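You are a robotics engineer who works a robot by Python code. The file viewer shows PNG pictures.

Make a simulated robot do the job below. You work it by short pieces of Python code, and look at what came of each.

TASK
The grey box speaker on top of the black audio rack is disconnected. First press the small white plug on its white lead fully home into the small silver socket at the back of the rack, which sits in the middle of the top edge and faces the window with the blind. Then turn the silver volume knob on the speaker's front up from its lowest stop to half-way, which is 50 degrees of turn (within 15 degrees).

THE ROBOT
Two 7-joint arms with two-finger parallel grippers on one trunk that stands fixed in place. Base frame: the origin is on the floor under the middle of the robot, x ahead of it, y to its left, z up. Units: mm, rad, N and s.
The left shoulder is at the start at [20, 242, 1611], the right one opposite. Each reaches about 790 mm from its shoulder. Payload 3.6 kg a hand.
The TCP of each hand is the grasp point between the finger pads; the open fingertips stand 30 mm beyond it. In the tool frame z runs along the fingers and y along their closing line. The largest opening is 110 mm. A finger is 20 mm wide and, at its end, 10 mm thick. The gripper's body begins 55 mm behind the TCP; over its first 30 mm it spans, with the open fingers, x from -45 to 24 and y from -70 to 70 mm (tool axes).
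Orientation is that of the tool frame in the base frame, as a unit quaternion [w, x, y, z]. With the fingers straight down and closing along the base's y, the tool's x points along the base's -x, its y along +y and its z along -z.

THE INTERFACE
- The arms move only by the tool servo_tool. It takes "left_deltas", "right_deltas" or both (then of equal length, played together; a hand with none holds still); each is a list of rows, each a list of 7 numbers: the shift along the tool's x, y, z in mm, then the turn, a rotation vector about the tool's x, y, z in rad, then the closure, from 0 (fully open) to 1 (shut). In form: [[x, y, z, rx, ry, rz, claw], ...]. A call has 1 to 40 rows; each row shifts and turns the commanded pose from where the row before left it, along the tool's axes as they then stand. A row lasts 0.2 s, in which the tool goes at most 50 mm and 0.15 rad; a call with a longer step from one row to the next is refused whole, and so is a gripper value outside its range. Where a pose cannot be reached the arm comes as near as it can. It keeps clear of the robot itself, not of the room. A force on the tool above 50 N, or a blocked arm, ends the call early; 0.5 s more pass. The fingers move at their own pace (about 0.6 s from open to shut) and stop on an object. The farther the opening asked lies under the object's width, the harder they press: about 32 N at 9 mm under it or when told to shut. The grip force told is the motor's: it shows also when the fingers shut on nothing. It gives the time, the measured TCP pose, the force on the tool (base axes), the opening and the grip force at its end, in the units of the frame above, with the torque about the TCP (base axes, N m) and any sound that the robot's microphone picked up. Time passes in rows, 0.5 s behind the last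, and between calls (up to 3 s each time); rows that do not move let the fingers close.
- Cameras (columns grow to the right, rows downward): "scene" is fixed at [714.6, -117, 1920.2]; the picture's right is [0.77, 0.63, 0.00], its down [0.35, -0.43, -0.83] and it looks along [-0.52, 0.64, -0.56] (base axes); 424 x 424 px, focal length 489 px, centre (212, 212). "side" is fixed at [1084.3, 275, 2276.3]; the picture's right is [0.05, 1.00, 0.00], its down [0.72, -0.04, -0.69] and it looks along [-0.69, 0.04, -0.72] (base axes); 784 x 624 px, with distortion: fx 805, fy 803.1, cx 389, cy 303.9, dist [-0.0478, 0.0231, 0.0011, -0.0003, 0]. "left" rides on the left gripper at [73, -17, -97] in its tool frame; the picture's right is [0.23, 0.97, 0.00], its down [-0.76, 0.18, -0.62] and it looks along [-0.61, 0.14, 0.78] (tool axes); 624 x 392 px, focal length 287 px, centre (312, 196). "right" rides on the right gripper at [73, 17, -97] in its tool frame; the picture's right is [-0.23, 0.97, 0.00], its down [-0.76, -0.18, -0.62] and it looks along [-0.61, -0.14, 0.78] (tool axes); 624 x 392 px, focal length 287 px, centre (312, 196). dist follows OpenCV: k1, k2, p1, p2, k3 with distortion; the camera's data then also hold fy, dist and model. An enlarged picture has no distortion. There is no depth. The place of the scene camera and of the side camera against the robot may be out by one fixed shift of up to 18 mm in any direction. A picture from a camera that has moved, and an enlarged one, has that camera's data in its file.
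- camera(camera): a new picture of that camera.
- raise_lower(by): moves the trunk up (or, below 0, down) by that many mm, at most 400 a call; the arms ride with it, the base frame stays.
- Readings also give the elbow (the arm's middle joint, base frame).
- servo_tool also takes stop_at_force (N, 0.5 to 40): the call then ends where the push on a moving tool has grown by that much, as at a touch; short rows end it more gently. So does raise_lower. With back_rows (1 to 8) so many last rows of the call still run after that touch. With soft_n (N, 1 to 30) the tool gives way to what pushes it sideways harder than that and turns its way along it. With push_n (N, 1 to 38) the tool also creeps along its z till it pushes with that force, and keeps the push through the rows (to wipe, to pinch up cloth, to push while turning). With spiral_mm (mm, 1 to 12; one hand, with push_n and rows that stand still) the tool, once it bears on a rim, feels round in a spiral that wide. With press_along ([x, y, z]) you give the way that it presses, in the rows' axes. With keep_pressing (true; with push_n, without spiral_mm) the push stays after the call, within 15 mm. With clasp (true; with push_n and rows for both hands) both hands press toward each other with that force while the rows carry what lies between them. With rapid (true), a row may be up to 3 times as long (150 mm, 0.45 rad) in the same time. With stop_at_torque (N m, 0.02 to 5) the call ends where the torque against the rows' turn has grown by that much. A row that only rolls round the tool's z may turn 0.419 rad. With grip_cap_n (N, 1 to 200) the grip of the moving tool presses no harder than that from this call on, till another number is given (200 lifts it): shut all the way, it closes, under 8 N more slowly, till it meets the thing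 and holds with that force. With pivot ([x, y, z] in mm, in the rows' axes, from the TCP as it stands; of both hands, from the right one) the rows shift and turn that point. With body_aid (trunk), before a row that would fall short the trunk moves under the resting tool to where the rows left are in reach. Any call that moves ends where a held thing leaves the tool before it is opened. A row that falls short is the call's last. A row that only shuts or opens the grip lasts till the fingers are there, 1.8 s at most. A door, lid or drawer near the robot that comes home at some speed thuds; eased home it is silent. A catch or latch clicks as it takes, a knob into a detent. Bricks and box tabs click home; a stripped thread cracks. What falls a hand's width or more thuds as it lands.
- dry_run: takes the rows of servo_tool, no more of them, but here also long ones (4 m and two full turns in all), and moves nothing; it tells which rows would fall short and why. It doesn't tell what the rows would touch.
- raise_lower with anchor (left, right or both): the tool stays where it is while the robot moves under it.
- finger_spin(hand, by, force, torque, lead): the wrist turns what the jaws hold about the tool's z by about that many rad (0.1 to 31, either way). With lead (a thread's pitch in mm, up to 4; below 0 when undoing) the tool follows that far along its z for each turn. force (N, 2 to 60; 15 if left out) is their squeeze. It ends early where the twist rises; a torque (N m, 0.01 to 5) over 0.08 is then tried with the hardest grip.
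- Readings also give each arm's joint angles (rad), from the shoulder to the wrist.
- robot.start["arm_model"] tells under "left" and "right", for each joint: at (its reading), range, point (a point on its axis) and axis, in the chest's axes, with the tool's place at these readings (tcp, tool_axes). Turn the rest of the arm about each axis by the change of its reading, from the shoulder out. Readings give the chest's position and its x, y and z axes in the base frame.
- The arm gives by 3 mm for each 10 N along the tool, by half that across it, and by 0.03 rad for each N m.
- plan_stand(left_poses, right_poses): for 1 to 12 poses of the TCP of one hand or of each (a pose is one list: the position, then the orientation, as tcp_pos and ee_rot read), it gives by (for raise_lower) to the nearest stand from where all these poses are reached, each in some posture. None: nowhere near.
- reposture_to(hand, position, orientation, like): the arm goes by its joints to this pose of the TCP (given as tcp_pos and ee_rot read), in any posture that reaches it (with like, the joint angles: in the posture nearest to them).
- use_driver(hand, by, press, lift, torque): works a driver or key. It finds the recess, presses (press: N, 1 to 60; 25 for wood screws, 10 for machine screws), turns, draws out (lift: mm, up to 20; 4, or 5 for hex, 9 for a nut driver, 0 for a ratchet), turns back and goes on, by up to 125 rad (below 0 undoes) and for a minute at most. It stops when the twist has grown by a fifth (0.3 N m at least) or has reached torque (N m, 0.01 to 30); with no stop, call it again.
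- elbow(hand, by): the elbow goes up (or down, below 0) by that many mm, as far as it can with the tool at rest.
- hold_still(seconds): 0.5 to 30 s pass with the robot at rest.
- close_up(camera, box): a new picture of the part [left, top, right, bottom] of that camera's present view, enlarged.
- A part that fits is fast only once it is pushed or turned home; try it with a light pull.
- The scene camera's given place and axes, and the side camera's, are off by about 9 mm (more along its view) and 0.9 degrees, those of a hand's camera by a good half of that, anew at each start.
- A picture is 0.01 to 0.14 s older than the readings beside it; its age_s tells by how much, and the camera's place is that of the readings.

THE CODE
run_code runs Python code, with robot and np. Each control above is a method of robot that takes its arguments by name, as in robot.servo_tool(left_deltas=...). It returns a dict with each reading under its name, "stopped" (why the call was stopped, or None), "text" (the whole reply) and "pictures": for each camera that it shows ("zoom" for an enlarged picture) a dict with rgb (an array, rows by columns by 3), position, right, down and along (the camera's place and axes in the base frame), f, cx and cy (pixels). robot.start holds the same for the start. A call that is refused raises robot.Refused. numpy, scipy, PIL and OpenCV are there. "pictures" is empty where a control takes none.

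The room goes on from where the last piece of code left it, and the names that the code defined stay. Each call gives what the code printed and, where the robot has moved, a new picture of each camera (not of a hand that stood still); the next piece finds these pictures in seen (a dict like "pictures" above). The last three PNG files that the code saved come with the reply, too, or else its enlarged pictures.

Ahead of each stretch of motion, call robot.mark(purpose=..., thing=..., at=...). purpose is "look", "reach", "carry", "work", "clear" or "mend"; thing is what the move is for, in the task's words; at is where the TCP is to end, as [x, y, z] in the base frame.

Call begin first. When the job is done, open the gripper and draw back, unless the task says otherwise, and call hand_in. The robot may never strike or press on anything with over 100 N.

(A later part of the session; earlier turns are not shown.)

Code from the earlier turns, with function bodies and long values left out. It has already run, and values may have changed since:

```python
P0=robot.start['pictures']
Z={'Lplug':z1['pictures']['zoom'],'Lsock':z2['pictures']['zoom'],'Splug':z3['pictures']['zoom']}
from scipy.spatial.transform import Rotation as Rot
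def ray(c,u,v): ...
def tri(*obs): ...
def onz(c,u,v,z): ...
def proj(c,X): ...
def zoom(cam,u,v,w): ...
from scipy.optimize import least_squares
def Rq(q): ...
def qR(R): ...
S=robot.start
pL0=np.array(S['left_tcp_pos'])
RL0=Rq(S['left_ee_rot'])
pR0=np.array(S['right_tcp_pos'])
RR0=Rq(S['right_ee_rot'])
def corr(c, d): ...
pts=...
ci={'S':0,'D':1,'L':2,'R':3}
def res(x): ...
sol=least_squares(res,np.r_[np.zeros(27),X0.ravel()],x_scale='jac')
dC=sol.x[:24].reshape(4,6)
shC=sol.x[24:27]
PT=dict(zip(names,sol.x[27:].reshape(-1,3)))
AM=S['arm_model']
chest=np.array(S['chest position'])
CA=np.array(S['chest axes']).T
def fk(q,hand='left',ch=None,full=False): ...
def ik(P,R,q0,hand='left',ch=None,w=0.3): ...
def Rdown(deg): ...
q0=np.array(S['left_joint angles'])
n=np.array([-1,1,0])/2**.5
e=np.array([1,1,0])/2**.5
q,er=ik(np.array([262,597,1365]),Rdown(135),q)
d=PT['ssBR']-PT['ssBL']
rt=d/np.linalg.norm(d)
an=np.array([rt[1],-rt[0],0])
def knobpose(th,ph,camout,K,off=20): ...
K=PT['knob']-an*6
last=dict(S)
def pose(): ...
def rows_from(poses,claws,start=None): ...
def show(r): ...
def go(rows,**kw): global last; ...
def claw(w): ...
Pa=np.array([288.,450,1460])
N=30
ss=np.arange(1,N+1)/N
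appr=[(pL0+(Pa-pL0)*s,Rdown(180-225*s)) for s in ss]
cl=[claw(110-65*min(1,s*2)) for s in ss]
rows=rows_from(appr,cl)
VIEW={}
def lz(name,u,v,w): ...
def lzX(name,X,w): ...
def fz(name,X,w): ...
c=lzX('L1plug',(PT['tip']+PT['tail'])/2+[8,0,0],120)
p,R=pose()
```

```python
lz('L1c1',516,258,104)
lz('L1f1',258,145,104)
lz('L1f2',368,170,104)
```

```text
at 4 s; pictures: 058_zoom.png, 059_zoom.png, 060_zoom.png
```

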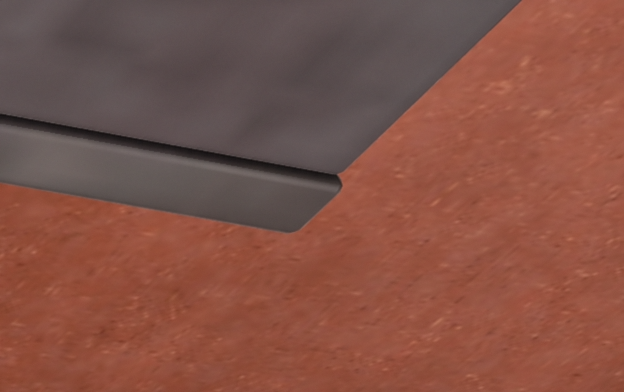

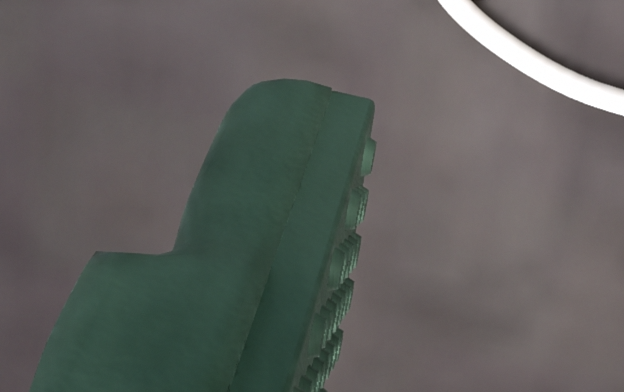

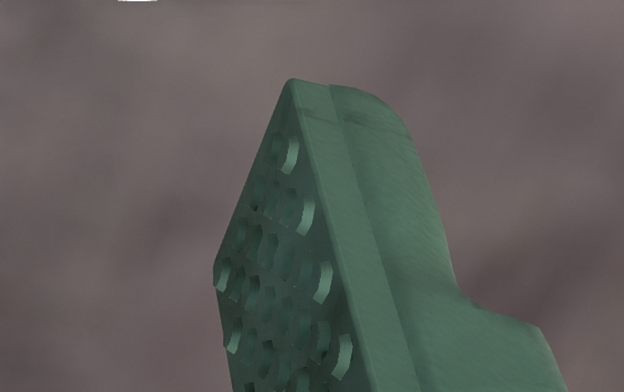

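```python
r=go(rows[18:])
Z['L2full']=robot.camera(camera='left')['pictures']['left'];VIEW['L2full']=pose()
c=lzX('L2plug',(PT['tip']+PT['tail'])/2,150)
p,R=pose()
fz('S2hand',p+[0,0,-30],100)
lzX('L2sock',[275,585,1350],104)
```

```text
clock: 7.1
left_tcp_pos: [287.4, 451.9, 1458.5]
left_ee_rot: [0.001, 0.923, -0.384, -0.002]
left_force: [-0.5, 0.4, 0.3]
left_ft_torque: [0.0, 0.01, 0.0]
left_width: 45.3
left_finger_force: 0.0
left_joint angles: [0.22, 1.979, -0.367, 2.133, -1.724, 1.503, -0.829]
left_elbow: [22.9, 532.4, 1726.4]
left joints allow a turn about the tool's z of: [2.094, -3.84]
trunk travel left (down, up): [-725.0, 39.0]
chest position: [-0.5, 0.2, 1611.8]
at 7 s; pictures: scene, left, side, 064_zoom.png, 065_zoom.png, 067_zoom.png
```

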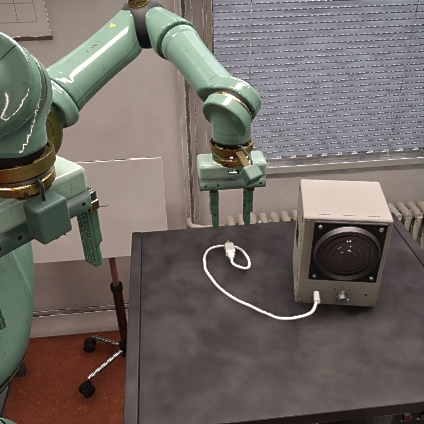

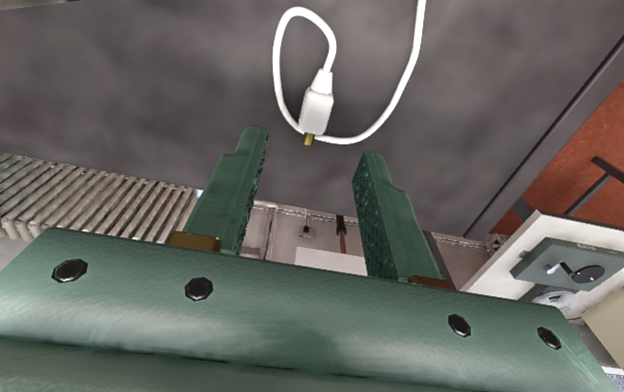

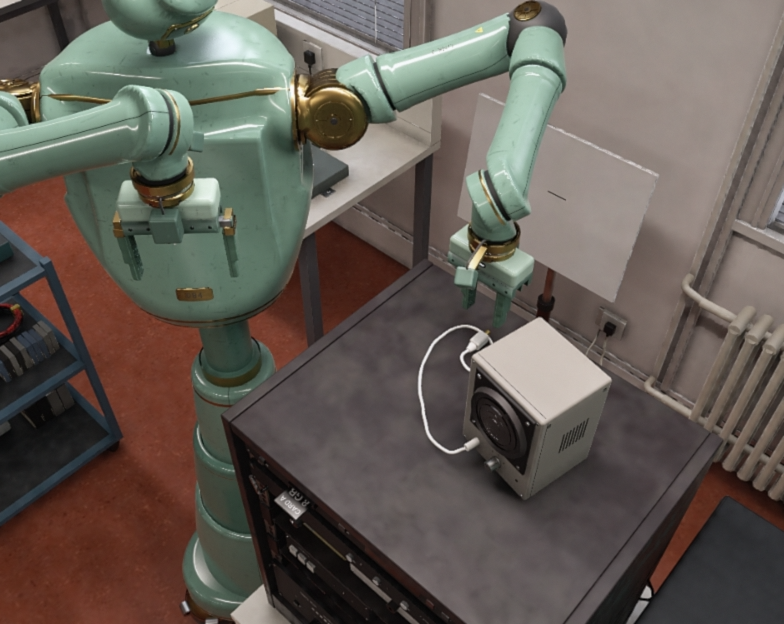

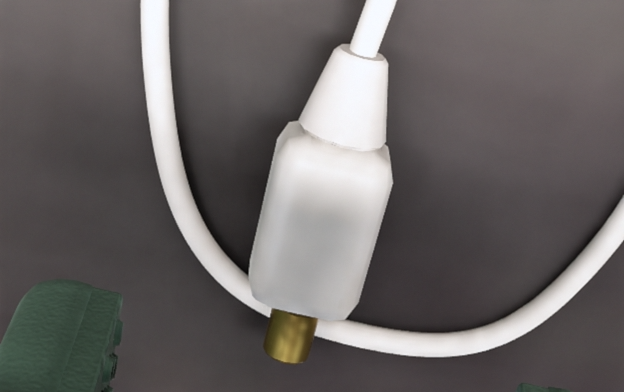

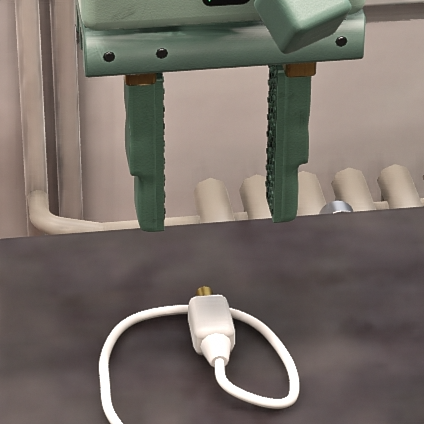

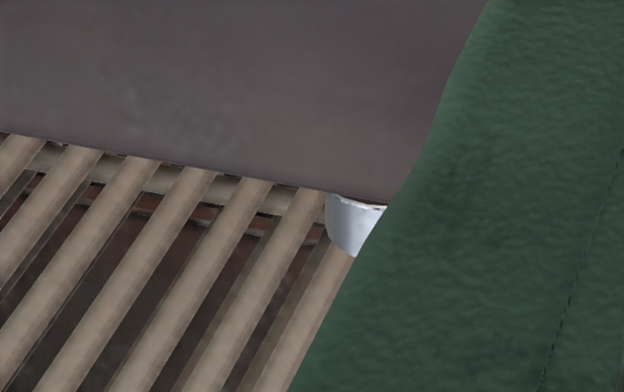

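```python
for k in Z:
    if k not in VIEW: VIEW[k]=(pL0,RL0) if k!='DRf' else (pR0,RR0)
fing=[('Lf1',420,94,1,-1,110),('Lf1',423,316,-1,-1,110),('Lf2',299,69,1,1,110),('Lf2',198,254,-1,1,110),
('SLf',284,267,1,1,110),('SLf',327,276,-1,1,110),('SLf',141,379,-1,-1,110),
('DLf',125,552,-1,-1,110),('DLf',617,538,-1,1,110),('DLf',603,485,1,1,110),
('DRf',191,527,-1,-1,110),('DRf',204,470,1,-1,110),('DRf',657,513,-1,1,110),
('L1f1',373,99,1,-1,45.3),('L1f2',289,78,1,1,45.3),('L1f2',213,262,-1,1,45.3),
('S2hand',164,231,1,1,45.3),('S2hand',274,222,1,-1,45.3),('D1hand',363,421,1,-1,45.3),('D1hand',315,390,-1,-1,45.3),('S1hand',134,333,-1,-1,45.3)]
pts['tip']+=[('L1plug',125,215),('L2plug',285,350)]
pts['tail']+=[('L1plug',418,286),('L2plug',364,52)]
pts['rel']=[('Lplug2',220,255),('L1plug',349,271),('L2plug',343,135)]
pts['c1']+=[('L1c1',340,174)];pts['c1o']+=[('L1c1',297,233)]
def vid(k): return int(k[1]) if k[1].isdigit() else 0
def BA(nv,extra=None):
    global dC,shC,PT,FG,DV,sol
    names=list(pts)
    X0=np.array([tri(*[(Z[k],u,v) for k,u,v in pts[n_]])[0] for n_ in names])
    def res(x):
        d=x[:24].reshape(4,6);sh=x[24:27];fg=x[27:30];dv=x[30:30+6*nv].reshape(nv,6);X=x[30+6*nv:].reshape(-1,3);r=[];C={}
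        def cam(k):
            if k not in C:
                c=corr(Z[k],d[ci[k[0]]])
                if k[0] in 'SD': c['position']=c['position']+sh
                if k[0]=='L':
                    c=corr(c,np.r_[0,0,0,dv[vid(k),3:]]);c['position']=c['position']+dv[vid(k),:3]
                C[k]=c
            return C[k]
        for k,u,v,sx,sy,w in fing:
            p,R=VIEW[k];Xk=p+R@[sx*(10+fg[0]),sy*(w/2+fg[1]),30+fg[2]]
            if k[0]=='L': c=corr(Z[k],d[2])
            else:
                c=cam(k)
                if k!='DRf': Xk=Xk+dv[vid(k),:3]
            dist=(Xk-c['position'])@c['along']
            r+=list((proj(c,Xk)-[u,v])*dist/c['f']/(0.35 if k[0]=='L' else 0.6))
        for n_,Xn in zip(names,X):
            for k,u,v in pts[n_]:
                c=cam(k);dist=(Xn-c['position'])@c['along']
                r+=list((proj(c,Xn)-[u,v])*dist/c['f']/0.5)
        for i in range(4):
            s=1 if i<2 else 0.55
            r+=list(d[i,:3]/(np.array([5,5,8])*s));r+=list(d[i,3:]/(0.009*s))
        r+=list(sh/8);r+=list((fg-[0,.8,0])/[.7,.7,.5]);r+=list((dv/[.5,.5,.5,.0015,.0015,.0015]).ravel())
        D=dict(zip(names,X))
        r+=[(D['c1'][2]-D['c2'][2])/.7,(D['c1o'][2]-D['c2o'][2])/.7,(D['c3o'][2]-D['c2o'][2])/.7,(D['sTL'][2]-D['sTR'][2])/.5,(D['sBL'][2]-D['sBR'][2])/.5]
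        r+=list((D['ssTL']-D['ssBL'])[:2]/.5)+list((D['ssTR']-D['ssBR'])[:2]/.5)
        if extra: r+=extra(D,cam)
        return np.array(r)
    sol=least_squares(res,np.r_[np.zeros(30+6*nv),X0.ravel()],x_scale='jac',max_nfev=15)
    x=sol.x;dC=x[:24].reshape(4,6);shC=x[24:27];FG=x[27:30];DV=x[30:30+6*nv].reshape(nv,6);PT=dict(zip(names,x[30+6*nv:].reshape(-1,3)))
    sd=np.sqrt(np.diag(np.linalg.inv(sol.jac.T@sol.jac)))
    print(sol.cost,dC,sd[12:18],shC,FG,DV,sep='\n')
    for i,n_ in enumerate(names): print(n_,PT[n_],sd[30+6*nv+3*i:33+6*nv+3*i])
    print(np.round(sol.fun,1))
def cam(k):
    c=corr(Z[k],dC[ci[k[0]]])
    if k[0] in 'SD': c['position']=c['position']+shC
    if k[0]=='L' and vid(k)<len(DV):
        c=corr(c,np.r_[0,0,0,DV[vid(k),3:]]);c['position']=c['position']+DV[vid(k),:3]
    return c
BA(3)
for k in ('Lf1','L1f1','L2plug'):
    p,R=VIEW[k];print(R.T@(Z[k]['position']-p),R.T@Z[k]['along'],R.T@Z[k]['right'])
```

```text
119.372496005047
[[ -1.874   1.415 -15.283   0.012  -0.005   0.02 ]
 [  5.399  -0.769   2.671   0.003  -0.006  -0.005]
 [  0.281  -0.423   4.029   0.007  -0.003  -0.012]
 [ -2.08   -0.405  -0.175   0.     -0.002  -0.001]]
[0.309 0.471 0.67  0.002 0.002 0.002]
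[ 3.025 -0.438  5.002]
[-0.557  1.028 -0.046]
[[ 0.151  0.074  0.028 -0.002 -0.     0.   ]
 [-0.186  0.032 -0.021  0.003 -0.001 -0.   ]
 [-0.084 -0.078  0.152 -0.     0.001  0.   ]]
c1 [ 417.069   88.051 1361.708] [0.728 0.575 0.977]
c1o [ 404.597   73.197 1363.397] [0.741 0.587 0.984]
c2 [ 106.848  396.683 1361.834] [1.177 0.826 1.102]
c2o [  91.715  383.199 1362.773] [1.202 0.819 1.072]
c3o [ 475.885  766.007 1362.635] [1.037 1.189 1.176]
sTL [ 477.513  414.676 1522.17 ] [0.736 0.753 1.024]
sBL [ 477.594  414.296 1429.977] [0.732 0.707 1.083]
sBR [ 549.82   461.248 1429.94 ] [0.702 0.816 1.087]
sTR [ 549.681  461.248 1522.048] [0.725 0.871 1.03 ]
led [ 544.827  464.771 1392.552] [0.755 0.852 1.271]
ssBR [ 555.134  471.423 1371.752] [0.684 0.799 1.205]
ssBL [ 459.16   409.55  1371.604] [0.688 0.647 1.162]
ssTL [ 459.23   409.667 1527.937] [0.686 0.656 1.049]
ssTR [ 555.334  471.619 1528.029] [0.688 0.811 1.102]
seam [ 451.628  415.863 1534.293] [0.556 0.553 0.798]
tip [ 270.061  465.975 1371.116] [0.508 0.471 0.973]
tail [ 304.77   431.171 1370.436] [0.452 0.418 0.914]
knob [ 522.593  430.788 1390.549] [0.767 0.798 1.28 ]
rel [ 296.328  439.409 1371.757] [0.485 0.454 1.503]
[ 1.8  4.3  1.5  3.4  1.4  5.5  1.9  2.7  0.9 -1.6 -0.6 -0.1  0.7 -0.  -0.5  0.2  0.1  0.1  0.3 -0.  -0.3 -0.6 -0.1  0.7  0.3 -0.6 -3.5 -5.5 -2.4 -5.2 -1.9
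 -4.9 -0.8 -0.2  0.   0.4  1.4  0.2  0.6  1.2  0.   0.9  0.5  0.2 -0.7 -0.1  0.2  0.1  0.  -0.3  0.1  0.3 -0.2  0.3 -0.3 -0.1 -0.5 -0.4  0.2  0.1 -0.1  0.1
 -0.7 -0.5  0.7 -0.3 -0.1 -0.1  0.1 -0.1  0.1  0.6  0.2 -0.4 -0.1  0.   0.1  0.1  0.2  0.1 -0.  -0.2  0.4  0.  -0.1 -0.4 -0.  -0.1 -0.   0.1  0.2 -0.1  0.3
  0.3  0.1  0.   0.2 -0.   0.1  0.3 -0.2 -0.4 -0.3 -0.2 -0.3  0.   0.4  0.3 -0.2  0.3 -0.2 -0.1  1.   0.2 -0.1  0.3 -0.8 -0.4  0.9 -0.9  0.7  0.7  0.2  0.6
 -0.9 -0.  -0.4 -0.2 -0.4 -0.4 -0.2 -0.4 -0.1  0.5 -0.3 -0.5  0.1  0.2 -0.1 -0.1  0.3 -0.  -0.4  0.3 -1.9  1.4 -0.6  2.2  1.1 -0.2  0.3  0.3 -0.6 -0.6  0.1
 -0.2  0.9  1.4 -0.7 -2.4 -0.8 -0.1 -0.   0.1 -0.5 -0.2  0.4 -0.1  0.6 -0.8  0.3 -0.1  0.3  0.1  0.1 -1.4 -0.1  0.  -0.4  0.1 -0.   2.2 -0.7 -0.3 -0.2 -0.2
  0.3 -0.2  0.5  0.1 -0.2  0.9 -0.2  0.2  0.1  0.1  0.2  0.4  0.4]
[ 73.5 -17.8 -96.4] [-0.605  0.142  0.783] [ 0.229  0.974 -0.   ]
[ 71.461 -15.193 -98.463] [-0.607  0.14   0.782] [0.227 0.974 0.002]
[ 73.63  -16.166 -96.771] [-0.608  0.139  0.781] [0.226 0.974 0.002]
at 7 s; pictures: none, as the robot has not moved
```

```python
mt=np.array([73.,-17,-97])
Ms=[VIEW[k][1].T@np.array([Z[k]['right'],Z[k]['down'],Z[k]['along']]).T for k in ('Lf1','L1f1','L2plug')]
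mR=Rot.from_matrix(np.array(Ms)).mean().as_matrix();print(mR)
def handfromcam(c):
    M=Rot.from_matrix(np.array([c['right'],c['down'],c['along']]).T).as_matrix();R=M@mR.T;return c['position']-R@mt,R
cmd={0:(pL0,RL0),1:appr[17],2:appr[-1]}
Q={0:q0,1:np.array([0.234, 2.032, -0.157, 2.065, -1.662, 1.738, 0.627]),2:np.array(last['left_joint angles'])}
for i,k in enumerate(('Lf1','L1f1','L2plug')):
    h=handfromcam(Z[k]);f=fk(Q[i])
    print(i,VIEW[k][0]-cmd[i][0],h[0]-cmd[i][0],f[0]-cmd[i][0],'|',*[1000*Rot.from_matrix(a@cmd[i][1].T).as_rotvec() for a in (VIEW[k][1],h[1],f[1])])
r=robot.camera(camera='left');print(r['text'],r['pictures']['left']['position'],Z['L2plug']['position'],seen['left']['position'])
```

```text
[[ 0.227 -0.762 -0.607]
 [ 0.974  0.178  0.141]
 [ 0.001 -0.623  0.782]]
0 [0. 0. 0.] [-0.705 -0.572 -0.714] [-2.669 -1.336  0.196] | [0. 0. 0.] [1.115 1.824 1.65 ] [ 0.584 -0.206 -0.528]
1 [-0.32  0.04 -0.86] [-0.206 -2.32   0.632] [-1.457 -1.621 -0.547] | [-1.082 -2.613  0.493] [-1.139 -2.027  0.244] [-0.989 -1.097  0.762]
2 [-0.6  1.9 -1.5] [-0.735  1.099 -1.64 ] [-2.27   0.436 -1.33 ] | [-0.317  4.462 -3.107] [ 1.173  4.904 -4.512] [ 0.386  6.072 -3.667]
taken [ 351.2  411.1 1555. ] [ 351.2  411.1 1555. ] [ 351.2  411.1 1555. ]
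at 7 s; pictures: none, as the robot has not moved
```

```python
fko=np.array([-1.7,-0.9,0.1])
HP={}
def sethand(i,read,c,q):
    h=handfromcam(c);f=fk(np.array(q))
    HP[i]=((read[0]+h[0]+f[0]-fko)/3,Rot.from_matrix(np.array([read[1],h[1],f[1]])).mean().as_matrix())
def rebuild():
    for k in Z:
        if k=='DRf' or k[0]=='R' or vid(k) not in HP: continue
        p,R=HP[vid(k)];VIEW[k]=(p,R)
        if k[0]=='L':
            c=dict(Z[k]);c['position']=p+R@mt;c['right'],c['down'],c['along']=(R@mR).T;Z[k]=c
for i,k in enumerate(('Lf1','L1f1','L2plug')): sethand(i,VIEW[k],Z[k],Q[i])
rebuild();BA(3)
ztop=(PT['c1'][2]+PT['c2'][2])/2
# lead near the plug
for uv in [(155,20),(160,120),(180,210),(215,265),(255,300),(350,333),(440,345),(520,320),(600,240)]:
    X=onz(cam('L2plug'),*uv,ztop+2);print(uv,X,proj(cam('L1plug'),X),proj(cam('Lplug'),X))
for k,uvs in (('L2plug',[(277,142),(249,280),(393,183),(358,305),(296,120),(388,145),(273,309),(318,318)]),('L1plug',[(182,202),(175,253),(218,173),(336,202),(195,297),(312,325)])):
    for uv in uvs:
        X=onz(cam(k),*uv,PT['tip'][2])-PT['tip'];print(k,uv,round(X@n,1),round(X@e,1))
```

```text
21.6826278308116
[[ -1.212   1.452 -14.098   0.011  -0.004   0.019]
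 [  4.373  -1.681   3.319   0.001  -0.004  -0.006]
 [  0.739  -0.022   4.669   0.008  -0.005  -0.01 ]
 [ -2.352  -0.927  -0.483   0.001  -0.003  -0.001]]
[0.308 0.469 0.671 0.002 0.002 0.002]
[ 1.487 -1.162  5.413]
[-0.397  0.758 -0.042]
[[ 0.048 -0.046 -0.188 -0.     0.    -0.   ]
 [-0.194  0.146  0.055  0.001 -0.001 -0.   ]
 [ 0.144 -0.069  0.181  0.     0.    -0.   ]]
c1 [ 416.345   87.855 1361.102] [0.73  0.576 0.979]
c1o [ 403.847   73.005 1362.829] [0.743 0.588 0.987]
c2 [ 106.934  396.665 1361.244] [1.176 0.828 1.105]
c2o [  92.015  383.111 1362.353] [1.2   0.821 1.075]
c3o [ 475.338  766.015 1362.442] [1.037 1.191 1.179]
sTL [ 477.117  414.156 1522.48 ] [0.735 0.754 1.026]
sBL [ 477.346  413.907 1430.366] [0.731 0.708 1.085]
sBR [ 549.399  460.851 1430.348] [0.702 0.817 1.089]
sTR [ 549.098  460.721 1522.382] [0.725 0.872 1.031]
led [ 544.495  464.403 1393.02 ] [0.754 0.853 1.273]
ssBR [ 554.754  471.022 1372.239] [0.683 0.801 1.207]
ssBL [ 458.932  409.23  1371.908] [0.687 0.648 1.164]
ssTL [ 458.893  409.233 1528.171] [0.685 0.657 1.05 ]
ssTR [ 554.813  471.111 1528.412] [0.688 0.812 1.103]
seam [ 451.166  415.644 1534.404] [0.555 0.553 0.798]
tip [ 270.019  466.208 1370.816] [0.508 0.471 0.975]
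tail [ 304.63   431.395 1370.116] [0.452 0.418 0.915]
knob [ 522.311  430.451 1390.994] [0.766 0.799 1.282]
rel [ 296.291  439.809 1371.657] [0.485 0.454 1.506]
[-0.1 -0.  -0.2  0.1 -0.1  0.3 -0.  -1.5  0.  -1.6 -0.9  0.1  0.7 -0.   0.   0.5 -0.1  0.4 -0.  -0.1 -0.1 -0.3  0.1  0.5 -0.  -0.3 -0.3  0.2  0.1  0.   0.3
  1.4 -0.2 -0.1 -0.1  0.7  0.7  0.1 -0.6  0.9 -0.3  0.3  0.2 -0.  -0.4 -0.1  0.1  0.1  0.1 -0.2 -0.3 -0.1  0.2  0.5 -0.3 -0.1 -0.4 -0.3  0.2  0.1 -0.2  0.1
 -0.8 -0.5  0.8 -0.4  0.1  0.  -0.1  0.1  0.1  0.6  0.2 -0.4 -0.   0.   0.   0.   0.2  0.2  0.  -0.3  0.3  0.1 -0.1 -0.4 -0.  -0.  -0.   0.   0.  -0.   0.2
  0.1 -0.   0.1  0.1 -0.1  0.2  0.2 -0.  -0.3 -0.1 -0.1 -0.2  0.1 -0.2 -0.  -0.1  0.1  0.3 -0.   0.5 -0.3  0.4  0.1 -0.  -0.2  0.9 -0.3  0.7  0.4 -0.1  0.1
 -0.6 -0.1  0.4 -0.  -0.4  0.1 -0.2 -0.6 -0.1  0.5 -0.2 -0.4  0.1  0.  -0.1  0.2 -0.1 -0.2 -0.2  0.3 -1.8  1.3 -0.5  2.1  0.9 -0.3  0.4  0.1 -0.5 -0.6  0.3
 -0.   1.1  1.5 -0.9 -2.  -0.9 -0.3 -0.1  0.2 -0.5 -0.2  0.2 -0.1  0.7 -0.6 -0.1 -0.1  0.1 -0.1 -0.4 -0.2  0.2 -0.2 -0.4  0.3  0.1  0.7 -0.5 -0.1  0.3 -0.1
  0.4  0.3  0.2 -0.  -0.2  0.7  0.1  0.2  0.  -0.1  0.   0.1  0.2]
(155, 20) [ 322.629  456.124 1363.173] [437.504  75.591] [263.707 292.423]
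(160, 120) [ 310.544  464.018 1363.173] [346.985  72.658] [302.245 255.066]
(180, 210) [ 297.247  469.7   1363.173] [257.576  87.356] [335.842 209.596]
(215, 265) [ 286.481  470.206 1363.173] [200.36  122.981] [349.669 167.382]
(255, 300) [ 277.707  467.972 1363.173] [164.189 166.181] [351.851 129.119]
(350, 333) [ 263.922  457.326 1363.173] [134.525 268.629] [329.075  58.764]
(440, 345) [ 253.728  445.124 1363.173] [128.518 360.291] [294.865  -0.88 ]
(520, 320) [ 250.759  431.207 1363.173] [160.212 433.438] [244.579 -30.605]
(600, 240) [ 256.919  413.842 1363.173] [240.302 493.304] [171.174 -21.12 ]
L2plug (277, 142) -33.6 9.1
L2plug (249, 280) -11.0 8.8
L2plug (393, 183) -31.7 -9.5
L2plug (358, 305) -10.9 -9.5
L2plug (296, 120) -37.4 7.1
L2plug (388, 145) -37.0 -7.2
L2plug (273, 309) -6.9 3.9
L2plug (318, 318) -7.1 -3.6
L1plug (182, 202) -8.3 3.9
L1plug (175, 253) -8.6 -4.2
L1plug (218, 173) -13.2 9.5
L1plug (336, 202) -32.7 9.7
L1plug (195, 297) -13.1 -10.4
L1plug (312, 325) -33.4 -10.3
at 7 s; pictures: none, as the robot has not moved
```

```python
def line(a,b,N,ease=True):
    (p,R),(P,Q_)=a,b;rv=Rot.from_matrix(R.T@Q_).as_rotvec();o=[]
    for i in range(1,N+1):
        s=i/N
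        if ease: s=s*s*(3-2*s)
        o.append((p+(P-p)*s,R@Rot.from_rotvec(rv*s).as_matrix()))
    return o
G=PT['tip']-25*n-0.15*e;G[2]=1396.4;print(G)
robot.mark(purpose='reach',thing='small white plug',at=[float(a) for a in G])
ps=line(HP[2],(G,Rdown(-45.1)),6)
r=go(rows_from(ps,[claw(34)]*6,HP[2]))
lzX('L3plug',(PT['tip']+PT['tail'])/2,230)
sethand(3,pose(),Z['L3plug'],last['left_joint angles']);print(HP[3])
fz('S3hand',G+[0,0,-20],70);fz('D3hand',G+[0,0,-20],130)
rebuild()
print(proj(cam('L3plug'),PT['tip']),proj(cam('L3plug'),PT['tail']))
```

```text
[ 287.59   448.425 1396.4  ]
clock: 8.8
left_tcp_pos: [287.1, 449.1, 1396.3]
left_ee_rot: [0.001, 0.924, -0.382, 0.001]
left_force: [-0.7, 0.1, -0.6]
left_ft_torque: [-0.01, 0.01, -0.03]
left_width: 33.9
left_finger_force: 0.1
left_joint angles: [0.134, 1.868, -0.424, 2.149, -1.861, 1.391, -0.707]
left_elbow: [36.1, 543.5, 1695.1]
left joints allow a turn about the tool's z of: [2.269, -3.665]
trunk travel left (down, up): [-725.0, 39.0]
chest position: [-0.3, 0.0, 1611.8]
(array([ 287.471,  448.215, 1396.391]), array([[ 0.708, -0.706,  0.001],
       [-0.706, -0.708, -0.001],
       [ 0.002,  0.   , -1.   ]]))
[283.92 300.66] [349.448  65.276]
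at 9 s; pictures: scene, left, side, 072_zoom.png, 073_zoom.png, 074_zoom.png
```

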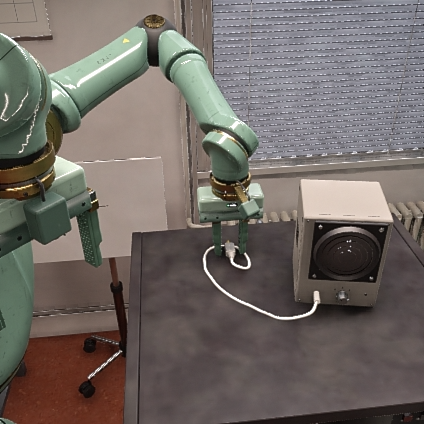

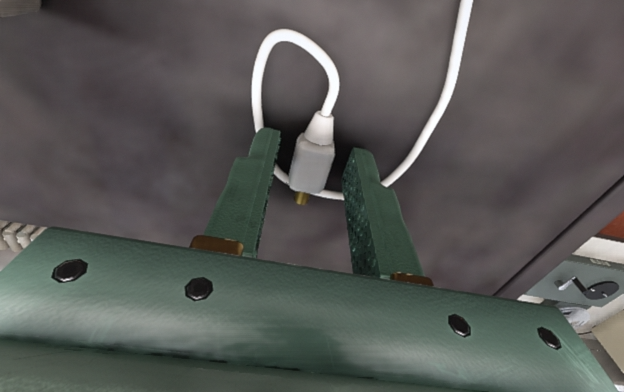

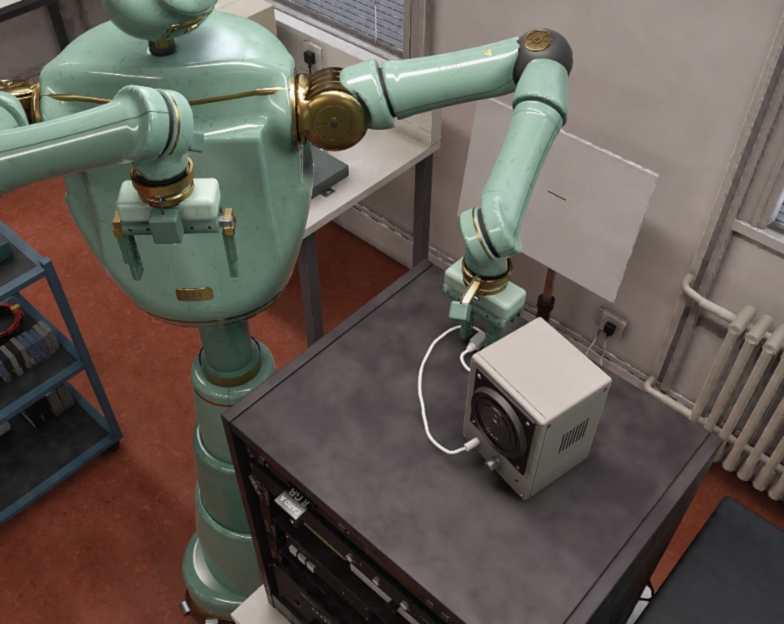

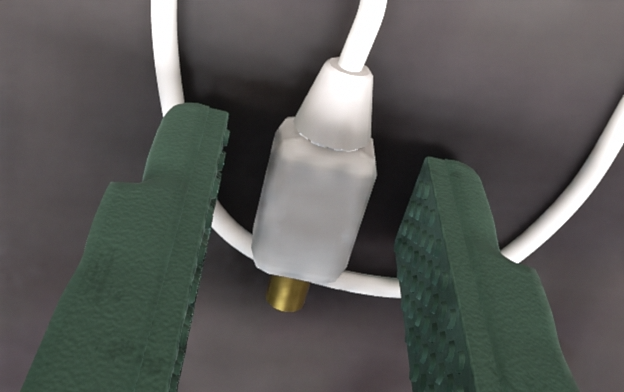

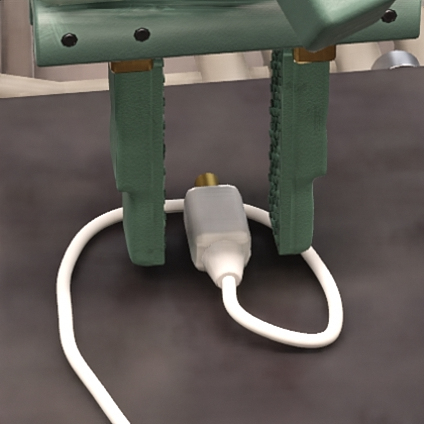

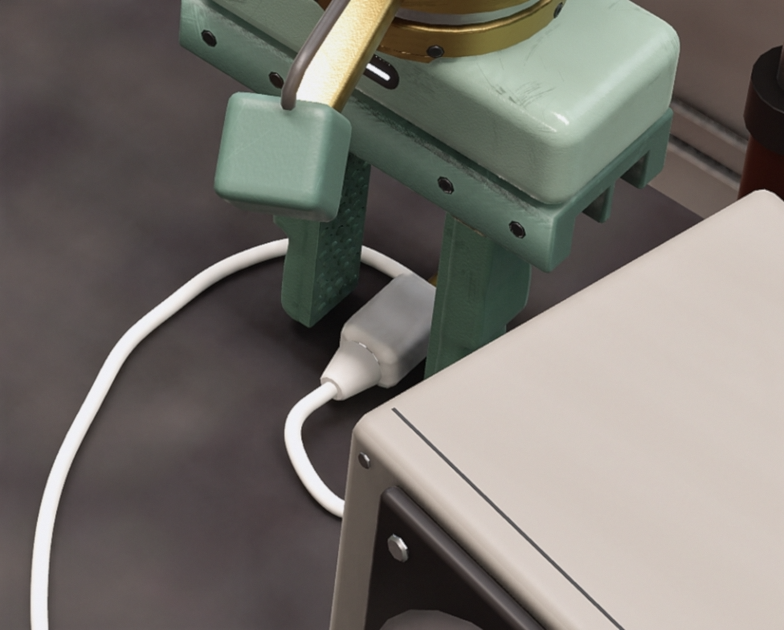

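```python
r=go([[0,0,0,0,0,0,1.0]])
lzX('L4plug',(PT['tip']+PT['tail'])/2,230)
sethand(4,pose(),Z['L4plug'],last['left_joint angles']);print(HP[4])
fz('S4hand',G+[0,0,-20],70)
rebuild()
print(proj(cam('L4plug'),PT['tip']),proj(cam('L4plug'),PT['tail']))
# lead length from start picture
c=corr(P0['scene'],dC[0]);c['position']=c['position']+shC
uvz=[(316,305,1391),(311,313,1385),(298,317,1372),(281,318,1364),(250,305,1363),(222,290,1363),(206,270,1363),(205,255,1363),(215,246,1363),(236,247,1363),(248,258,1363),(247,268,1363),(236,265,1366),(232,259,1370)]
L=np.array([onz(c,*a) for a in uvz]);print(L,np.linalg.norm(np.diff(L,axis=0),axis=1).sum())
print(tri((cam('Lsock2'),353,174),(cam('Ssock'),216,225)))
```

```text
clock: 10.2
left_tcp_pos: [287.0, 449.0, 1396.7]
left_ee_rot: [0.001, 0.924, -0.383, 0.001]
left_force: [-0.1, 0.6, 0.0]
left_mean force: [-0.06, -0.16, 0.09]
left_ft_torque: [0.04, -0.02, 0.02]
left_width: 16.7
left_finger_force: 31.8
left_joint angles: [0.136, 1.869, -0.424, 2.15, -1.861, 1.391, -0.707]
left_elbow: [33.0, 542.8, 1695.6]
left joints allow a turn about the tool's z of: [2.269, -3.665]
trunk travel left (down, up): [-725.0, 39.0]
chest position: [-0.2, 0.2, 1611.8]
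(array([ 287.446,  448.123, 1396.891]), array([[ 0.707, -0.707,  0.001],
       [-0.707, -0.707, -0.001],
       [ 0.002, -0.   , -1.   ]]))
[286.542 300.308] [351.303  66.132]
[[ 493.307  397.985 1391.   ]
 [ 493.196  383.714 1385.   ]
 [ 476.053  375.832 1372.   ]
 [ 452.482  364.675 1364.   ]
 [ 396.476  359.185 1363.   ]
 [ 338.149  359.416 1363.   ]
 [ 283.256  383.193 1363.   ]
 [ 254.361  415.32  1363.   ]
 [ 251.938  448.272 1363.   ]
 [ 285.605  470.232 1363.   ]
 [ 322.975  457.006 1363.   ]
 [ 338.115  432.596 1363.   ]
 [ 319.598  424.345 1366.   ]
 [ 306.538  429.679 1370.   ]] 460.0725671703711
(array([ 267.227,  576.568, 1351.785]), [0.0, 0.0])
at 10 s; pictures: scene, left, side, 078_zoom.png, 079_zoom.png
```

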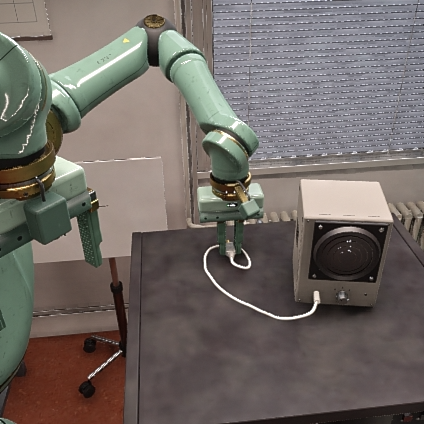

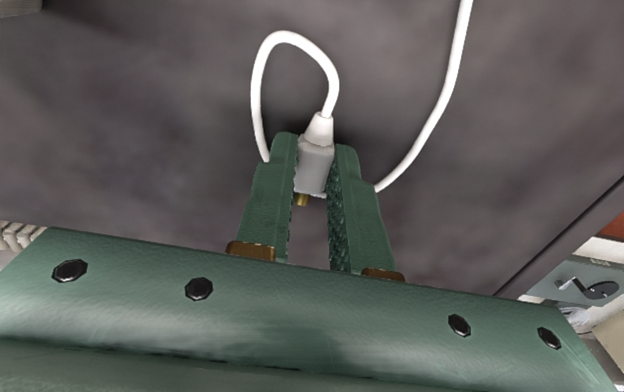

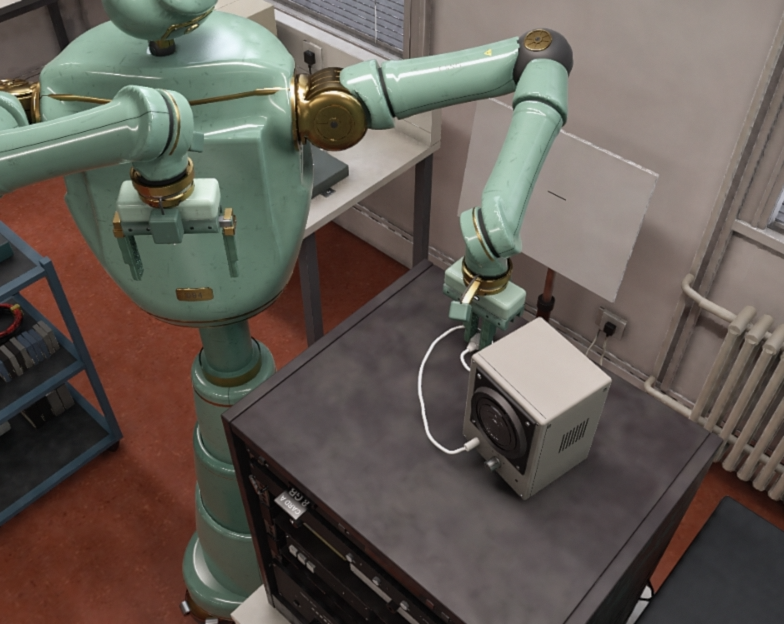

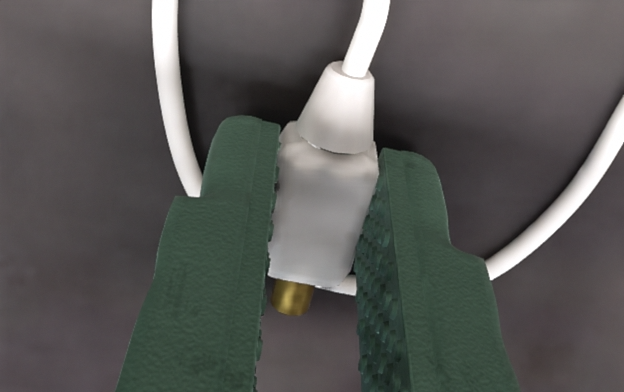

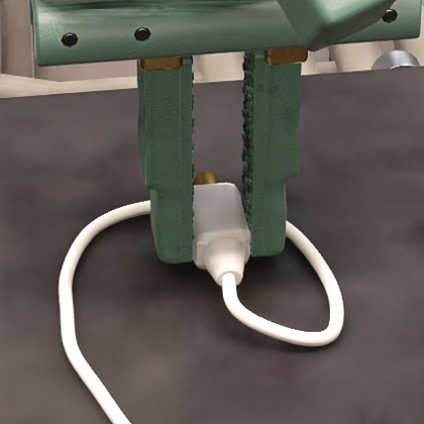

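```python
rim={'Lsock2':[(324,103),(349,130),(370,175),(381,220),(379,246)],'Ssock':[(174,226),(190,204),(216,194),(243,201),(258,219)],'L2sock':[(326,228),(335,245),(355,257)]}
def onplane(c,u,v,P,nn):
    p,d=ray(c,u,v);return p+d*((P-p)@nn)/(d@nn)
def fitrim(rim,x0):
    def f(x):
        r=[]
        a=np.linspace(0,2*np.pi,1440)
        C=x[:3]+x[3]*(np.outer(np.cos(a),e)+np.outer(np.sin(a),[0,0,1]))
        for k,l in rim.items():
            c=cam(k)
            for u,v in l:
                p,d=ray(c,u,v);X=onplane(c,u,v,x[:3],n)
                r.append(np.sign(np.linalg.norm(X-x[:3])-x[3])*np.linalg.norm(np.cross(C-p,d),axis=1).min())
        return np.array(r)
    s=least_squares(f,x0,diff_step=1e-5);print(s.x,s.fun,np.sqrt(np.diag(np.linalg.inv(s.jac.T@s.jac)))*.4);return s.x
sk=fitrim(rim,np.array([270,582,1348,9.]))
mid=(PT['c2o']+PT['c3o'])/2
print(mid,(sk[:3]-mid)@n,(sk[:3]-mid)@e)
for k,l in (('Lsock2',[(188,0),(316,390)]),('L2sock',[(0,132),(320,190)]),('Ssock',[(0,241),(423,210)]),('L1full',[(196.5,10),(197.5,180)])):
    for uv in l: print(k,(onz(cam(k),*uv,ztop)-mid)@n)
p,R=HP[4];print(R.T@(PT['tip']-p),R.T@(PT['tail']-p))
print([R.T@(tri((cam('L4plug'),*a),(cam('S4hand'),*b))[0]-p) for a,b in (((290,303),(205,180)),((355,71),(229,278)))])
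```

```text
[ 267.466  576.8   1350.952    8.66 ] [ 0.062 -0.098 -0.099 -0.245 -0.065  0.096 -0.151 -0.329 -0.8   -0.49   0.553  0.72   0.657] [0.18  0.308 0.478 0.217]
[ 283.677  574.563 1362.397] 13.04459072267272 -9.880641280146016
Lsock2 0.4791906313531521
Lsock2 0.30534280372825257
L2sock 1.0830547793657335
L2sock 1.007340913047924
Ssock -0.06911835684913753
Ssock -0.4506054513183627
L1full 0.4375841878475225
L1full 0.9122964042789684
[-25.16   -0.468  26.028] [23.929 -0.317 26.821]
[array([-25.765,   0.263,  26.292]), array([23.672, -0.042, 26.364])]
at 10 s; pictures: none, as the robot has not moved
```

```python
print('stand',tri((P0['scene'],164,157),(P0['side'],659,174)))
SK=sk[:3].copy()
tipT=np.array([-25.6,0.2,26.2])
Rin=Rdown(135)
Ppre=SK+8*n-Rin@tipT;print(Ppre)
p0=HP[4][0];Pend=Ppre+[0,0,30]
N=25
w=np.array([0.05,.4,.8]+[1]*20+[.8,.4]);ang=np.cumsum(w)/w.sum()
ps=[]
for i in range(N):
    s=(i+1)/N;h=np.clip((s-0.06)/0.94,0,1);h=h*h*(3-2*h)
    P=p0+(Pend-p0)*h
    up=min(1,s/0.24);up=np.sin(up*np.pi/2)
    dn=np.clip((s-0.6)/0.4,0,1);dn=dn*dn*(3-2*dn)
    P[2]=p0[2]+(1432-p0[2])*up+(Pend[2]-1432)*dn
    ps.append((P,Rdown(-45+180*ang[i])))
rows=rows_from(ps,[1.0]*N,HP[4]);print(np.abs(np.array(rows)).max(0))
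t=robot.dry_run(left_deltas=rows)['text'];print(t)
if 'every row' in t:
    robot.mark(purpose='carry',thing='small white plug',at=[float(a) for a in Ppre])
    r=go(rows)
    lzX('L5sock',SK+[0,0,15],200)
    sethand(5,pose(),Z['L5sock'],last['left_joint angles']);print(HP[5],Pend)
    fz('S5hand',SK+[-10,10,20],70)
    rebuild()
    print(proj(cam('L5sock'),SK),proj(cam('L5sock'),HP[5][0]+HP[5][1]@tipT),proj(cam('S5hand'),HP[5][0]+HP[5][1]@tipT))
```

```text
stand (array([-441.257, 1007.078, 1093.473]), [12.7, 12.7])
[ 243.566  600.417 1377.152]
[7.7   9.629 9.087 0.    0.002 0.14  1.   ]
every row is in reach
clock: 15.5
left_tcp_pos: [245.3, 600.5, 1407.8]
left_ee_rot: [0.002, 0.383, 0.924, 0.0]
left_force: [-0.5, 0.4, -1.2]
left_ft_torque: [0.0, 0.03, -0.04]
left_width: 16.7
left_finger_force: 32.4
left_joint angles: [0.511, 1.991, -0.935, 1.792, -1.642, 1.335, 1.847]
left_elbow: [-16.3, 533.1, 1711.0]
left joints allow a turn about the tool's z of: [4.712, -1.047]
trunk travel left (down, up): [-725.0, 39.0]
chest position: [-0.3, 0.2, 1611.3]
(array([ 244.426,  599.846, 1408.194]), array([[-0.707,  0.707,  0.005],
       [ 0.707,  0.707, -0.001],
       [-0.004,  0.003, -1.   ]])) [ 243.566  600.417 1407.152]
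[314.483 146.764] [317.099 218.535] [221.402 201.125]
at 16 s; pictures: scene, left, side, 084_zoom.png, 085_zoom.png
```

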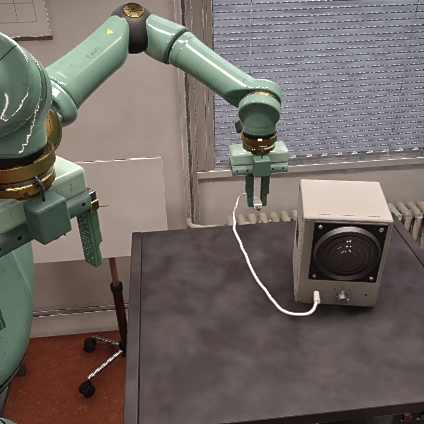

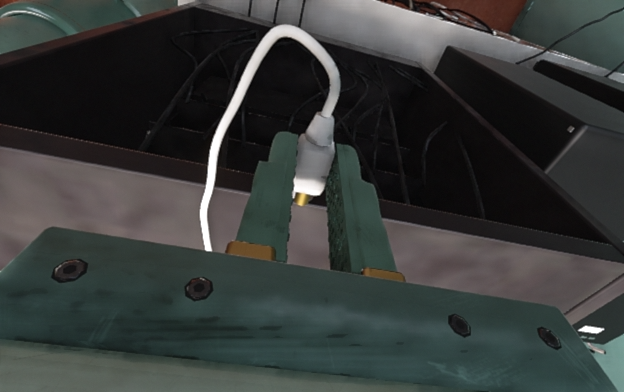

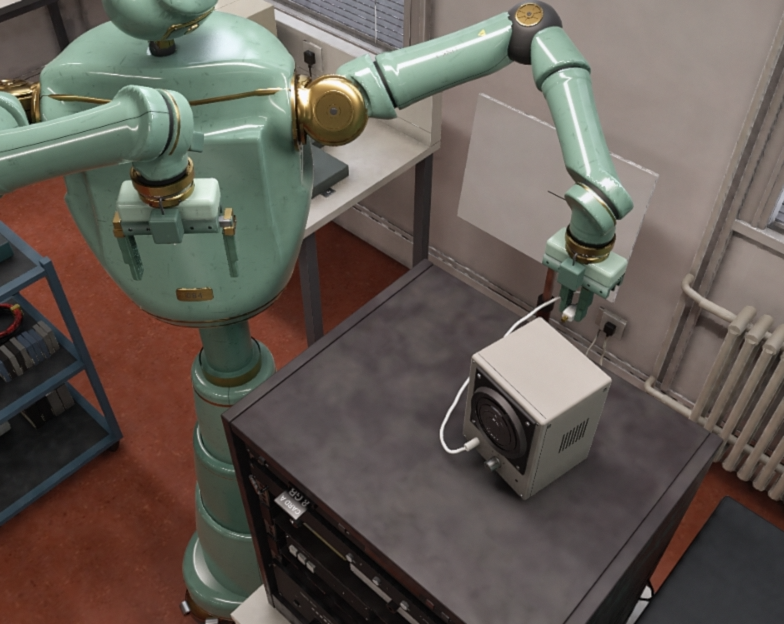

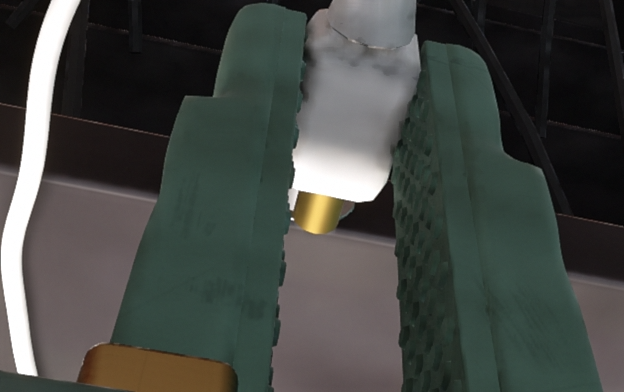

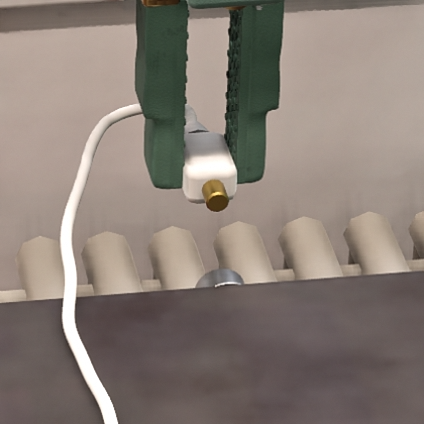

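```python
fz('D5hand',SK+[-10,10,30],130)
ps=line(HP[5],(Ppre,Rin),4)
r=go(rows_from(ps,[1.0]*4,HP[5]))
lzX('L6sock',SK+5*n,104)
sethand(6,pose(),Z['L6sock'],last['left_joint angles']);print(HP[6],Ppre)
fz('S6hand',SK+[-10,10,5],50)
rebuild()
print(proj(cam('L6sock'),SK),proj(cam('L6sock'),HP[6][0]+HP[6][1]@tipT),proj(cam('S6hand'),HP[6][0]+HP[6][1]@tipT),proj(cam('D5hand'),HP[5][0]+HP[5][1]@tipT))
```

```text
clock: 16.7
left_tcp_pos: [242.8, 599.4, 1377.7]
left_ee_rot: [-0.001, 0.381, 0.924, 0.0]
left_force: [-0.4, -0.9, 0.0]
left_ft_torque: [-0.03, -0.01, 0.02]
left_width: 16.7
left_finger_force: 31.8
left_joint angles: [0.496, 1.943, -0.986, 1.782, -1.665, 1.262, 1.897]
left_elbow: [-9.8, 543.9, 1697.4]
left joints allow a turn about the tool's z of: [4.887, -1.047]
trunk travel left (down, up): [-725.0, 39.0]
chest position: [-0.2, 0.1, 1611.3]
(array([ 243.099,  599.162, 1377.167]), array([[-0.71 ,  0.704, -0.001],
       [ 0.704,  0.71 ,  0.002],
       [ 0.002,  0.001, -1.   ]])) [ 243.566  600.417 1377.152]
[298.036 231.245] [303.88  167.337] [214.684 250.814] [377.847 329.314]
at 17 s; pictures: scene, left, side, 087_zoom.png, 090_zoom.png, 091_zoom.png
```

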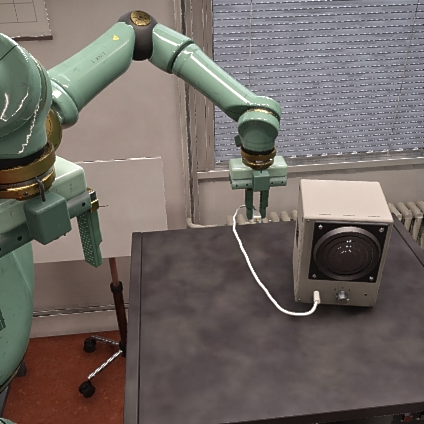

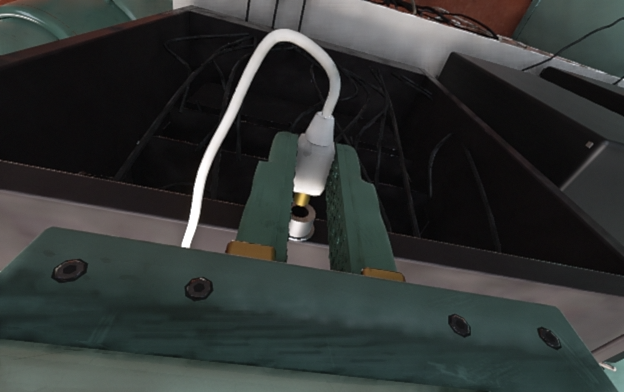

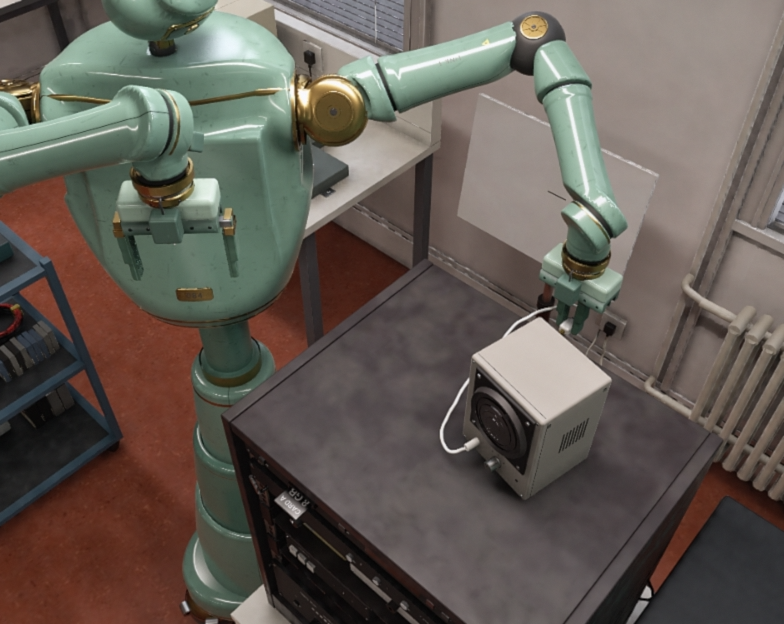

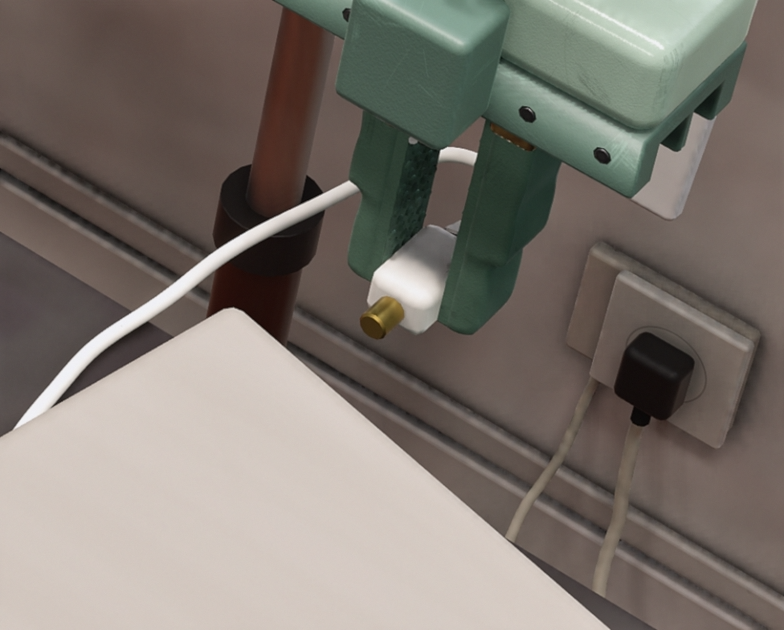

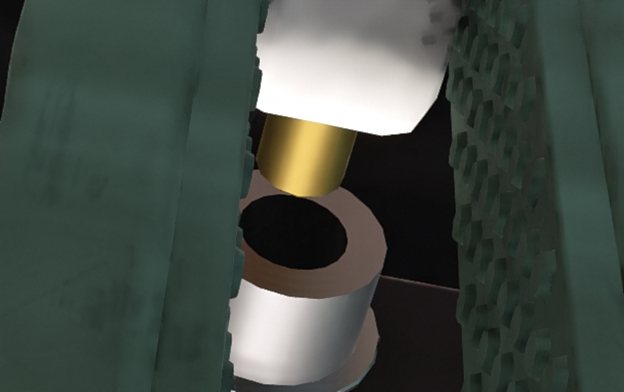

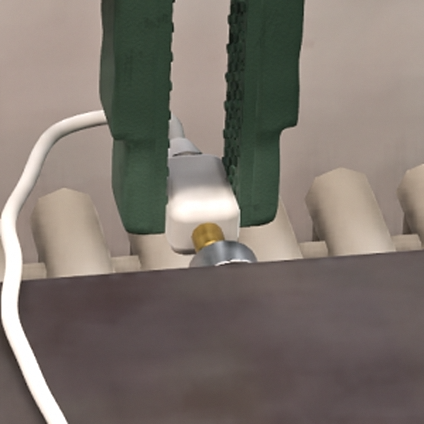

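```python
p,R=HP[6]
cs=cam('S6hand');cl_=cam('L6sock')
tipW=p+R@tipT
dS=proj(cs,tipW)-proj(cs,tipW+8.5*n);print(dS,proj(cs,tipW+8.5*n),proj(cs,SK),proj(cs,SK+[0,0,9]))
T,_=tri((cl_,302,164),(cs,*(np.array([205.5,235.5])+dS)));print(_)
H,_=tri((cl_,293.5,231.5),(cs,223.5,269.5));print(_)
print(T,H,R.T@(H-T),R.T@(T-p))
T2=onz(cl_,302,164,T[2]);H2=onz(cl_,293.5,231.5,H[2]);print(R.T@(H2-T2))
for k,l in (('L6sock',[(382,276),(458,289)]),):
    for uv in l: print(k,(onz(cam(k),*uv,ztop-20)-mid)@n)
c=corr(seen['left'],dC[2])
a=onz(c,0,162,ztop-20);b=onz(c,623,277,ztop-20);print(np.degrees(np.arctan2(*(b-a)[[1,0]])))
```

```text
[ 6.329 19.249] [208.354 231.566] [224.735 267.56 ] [226.056 237.246]
[0.3, 0.3]
[0.0, 0.0]
[ 261.296  580.813 1350.05 ] [ 267.476  576.277 1350.667] [-7.58   1.134 -0.63 ] [-25.891  -0.236  27.069]
[-7.512  0.833 -0.63 ]
L6sock 0.8030522616355273
L6sock 0.9532113684963194
44.89643265733017
at 17 s; pictures: none, as the robot has not moved
```

```python
Phome=p+R@[-16.2,0.9,-0.3]
robot.mark(purpose='work',thing='small white plug',at=[float(a) for a in Phome])
rows=[[-3,.6,-.2,0,0,0,1],[-3,.3,-.1,0,0,0,1]]+[[-1.5,0,0,0,0,0,1]]*2+[[-1,0,0,0,0,0,1]]*11
r=go(rows,stop_at_force=15)
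lz('L7sock',304,195,130)
sethand(7,pose(),Z['L7sock'],last['left_joint angles']);print(HP[7],R.T@(HP[7][0]-p))
fz('S7hand',SK+[-10,10,5],50)
rebuild()
```

```text
clock: 19.9
left_tcp_pos: [251.9, 591.2, 1376.7]
left_ee_rot: [-0.006, 0.381, 0.924, 0.002]
left_force: [-7.1, 5.8, -0.1]
left_ft_torque: [0.18, 0.21, -0.06]
left_width: 16.7
left_finger_force: 32.1
left_joint angles: [0.471, 1.915, -0.925, 1.796, -1.716, 1.304, 1.943]
left_elbow: [0.6, 543.0, 1692.9]
left joints allow a turn about the tool's z of: [4.887, -1.047]
trunk travel left (down, up): [-725.0, 39.0]
chest position: [-1.0, 3.3, 1610.5]
(array([ 253.553,  590.202, 1377.546]), array([[-0.71 ,  0.704, -0.008],
       [ 0.704,  0.71 ,  0.009],
       [ 0.012,  0.001, -1.   ]])) [-13.731   1.003  -0.403]
at 20 s; pictures: scene, left, side, 094_zoom.png, 095_zoom.png
```

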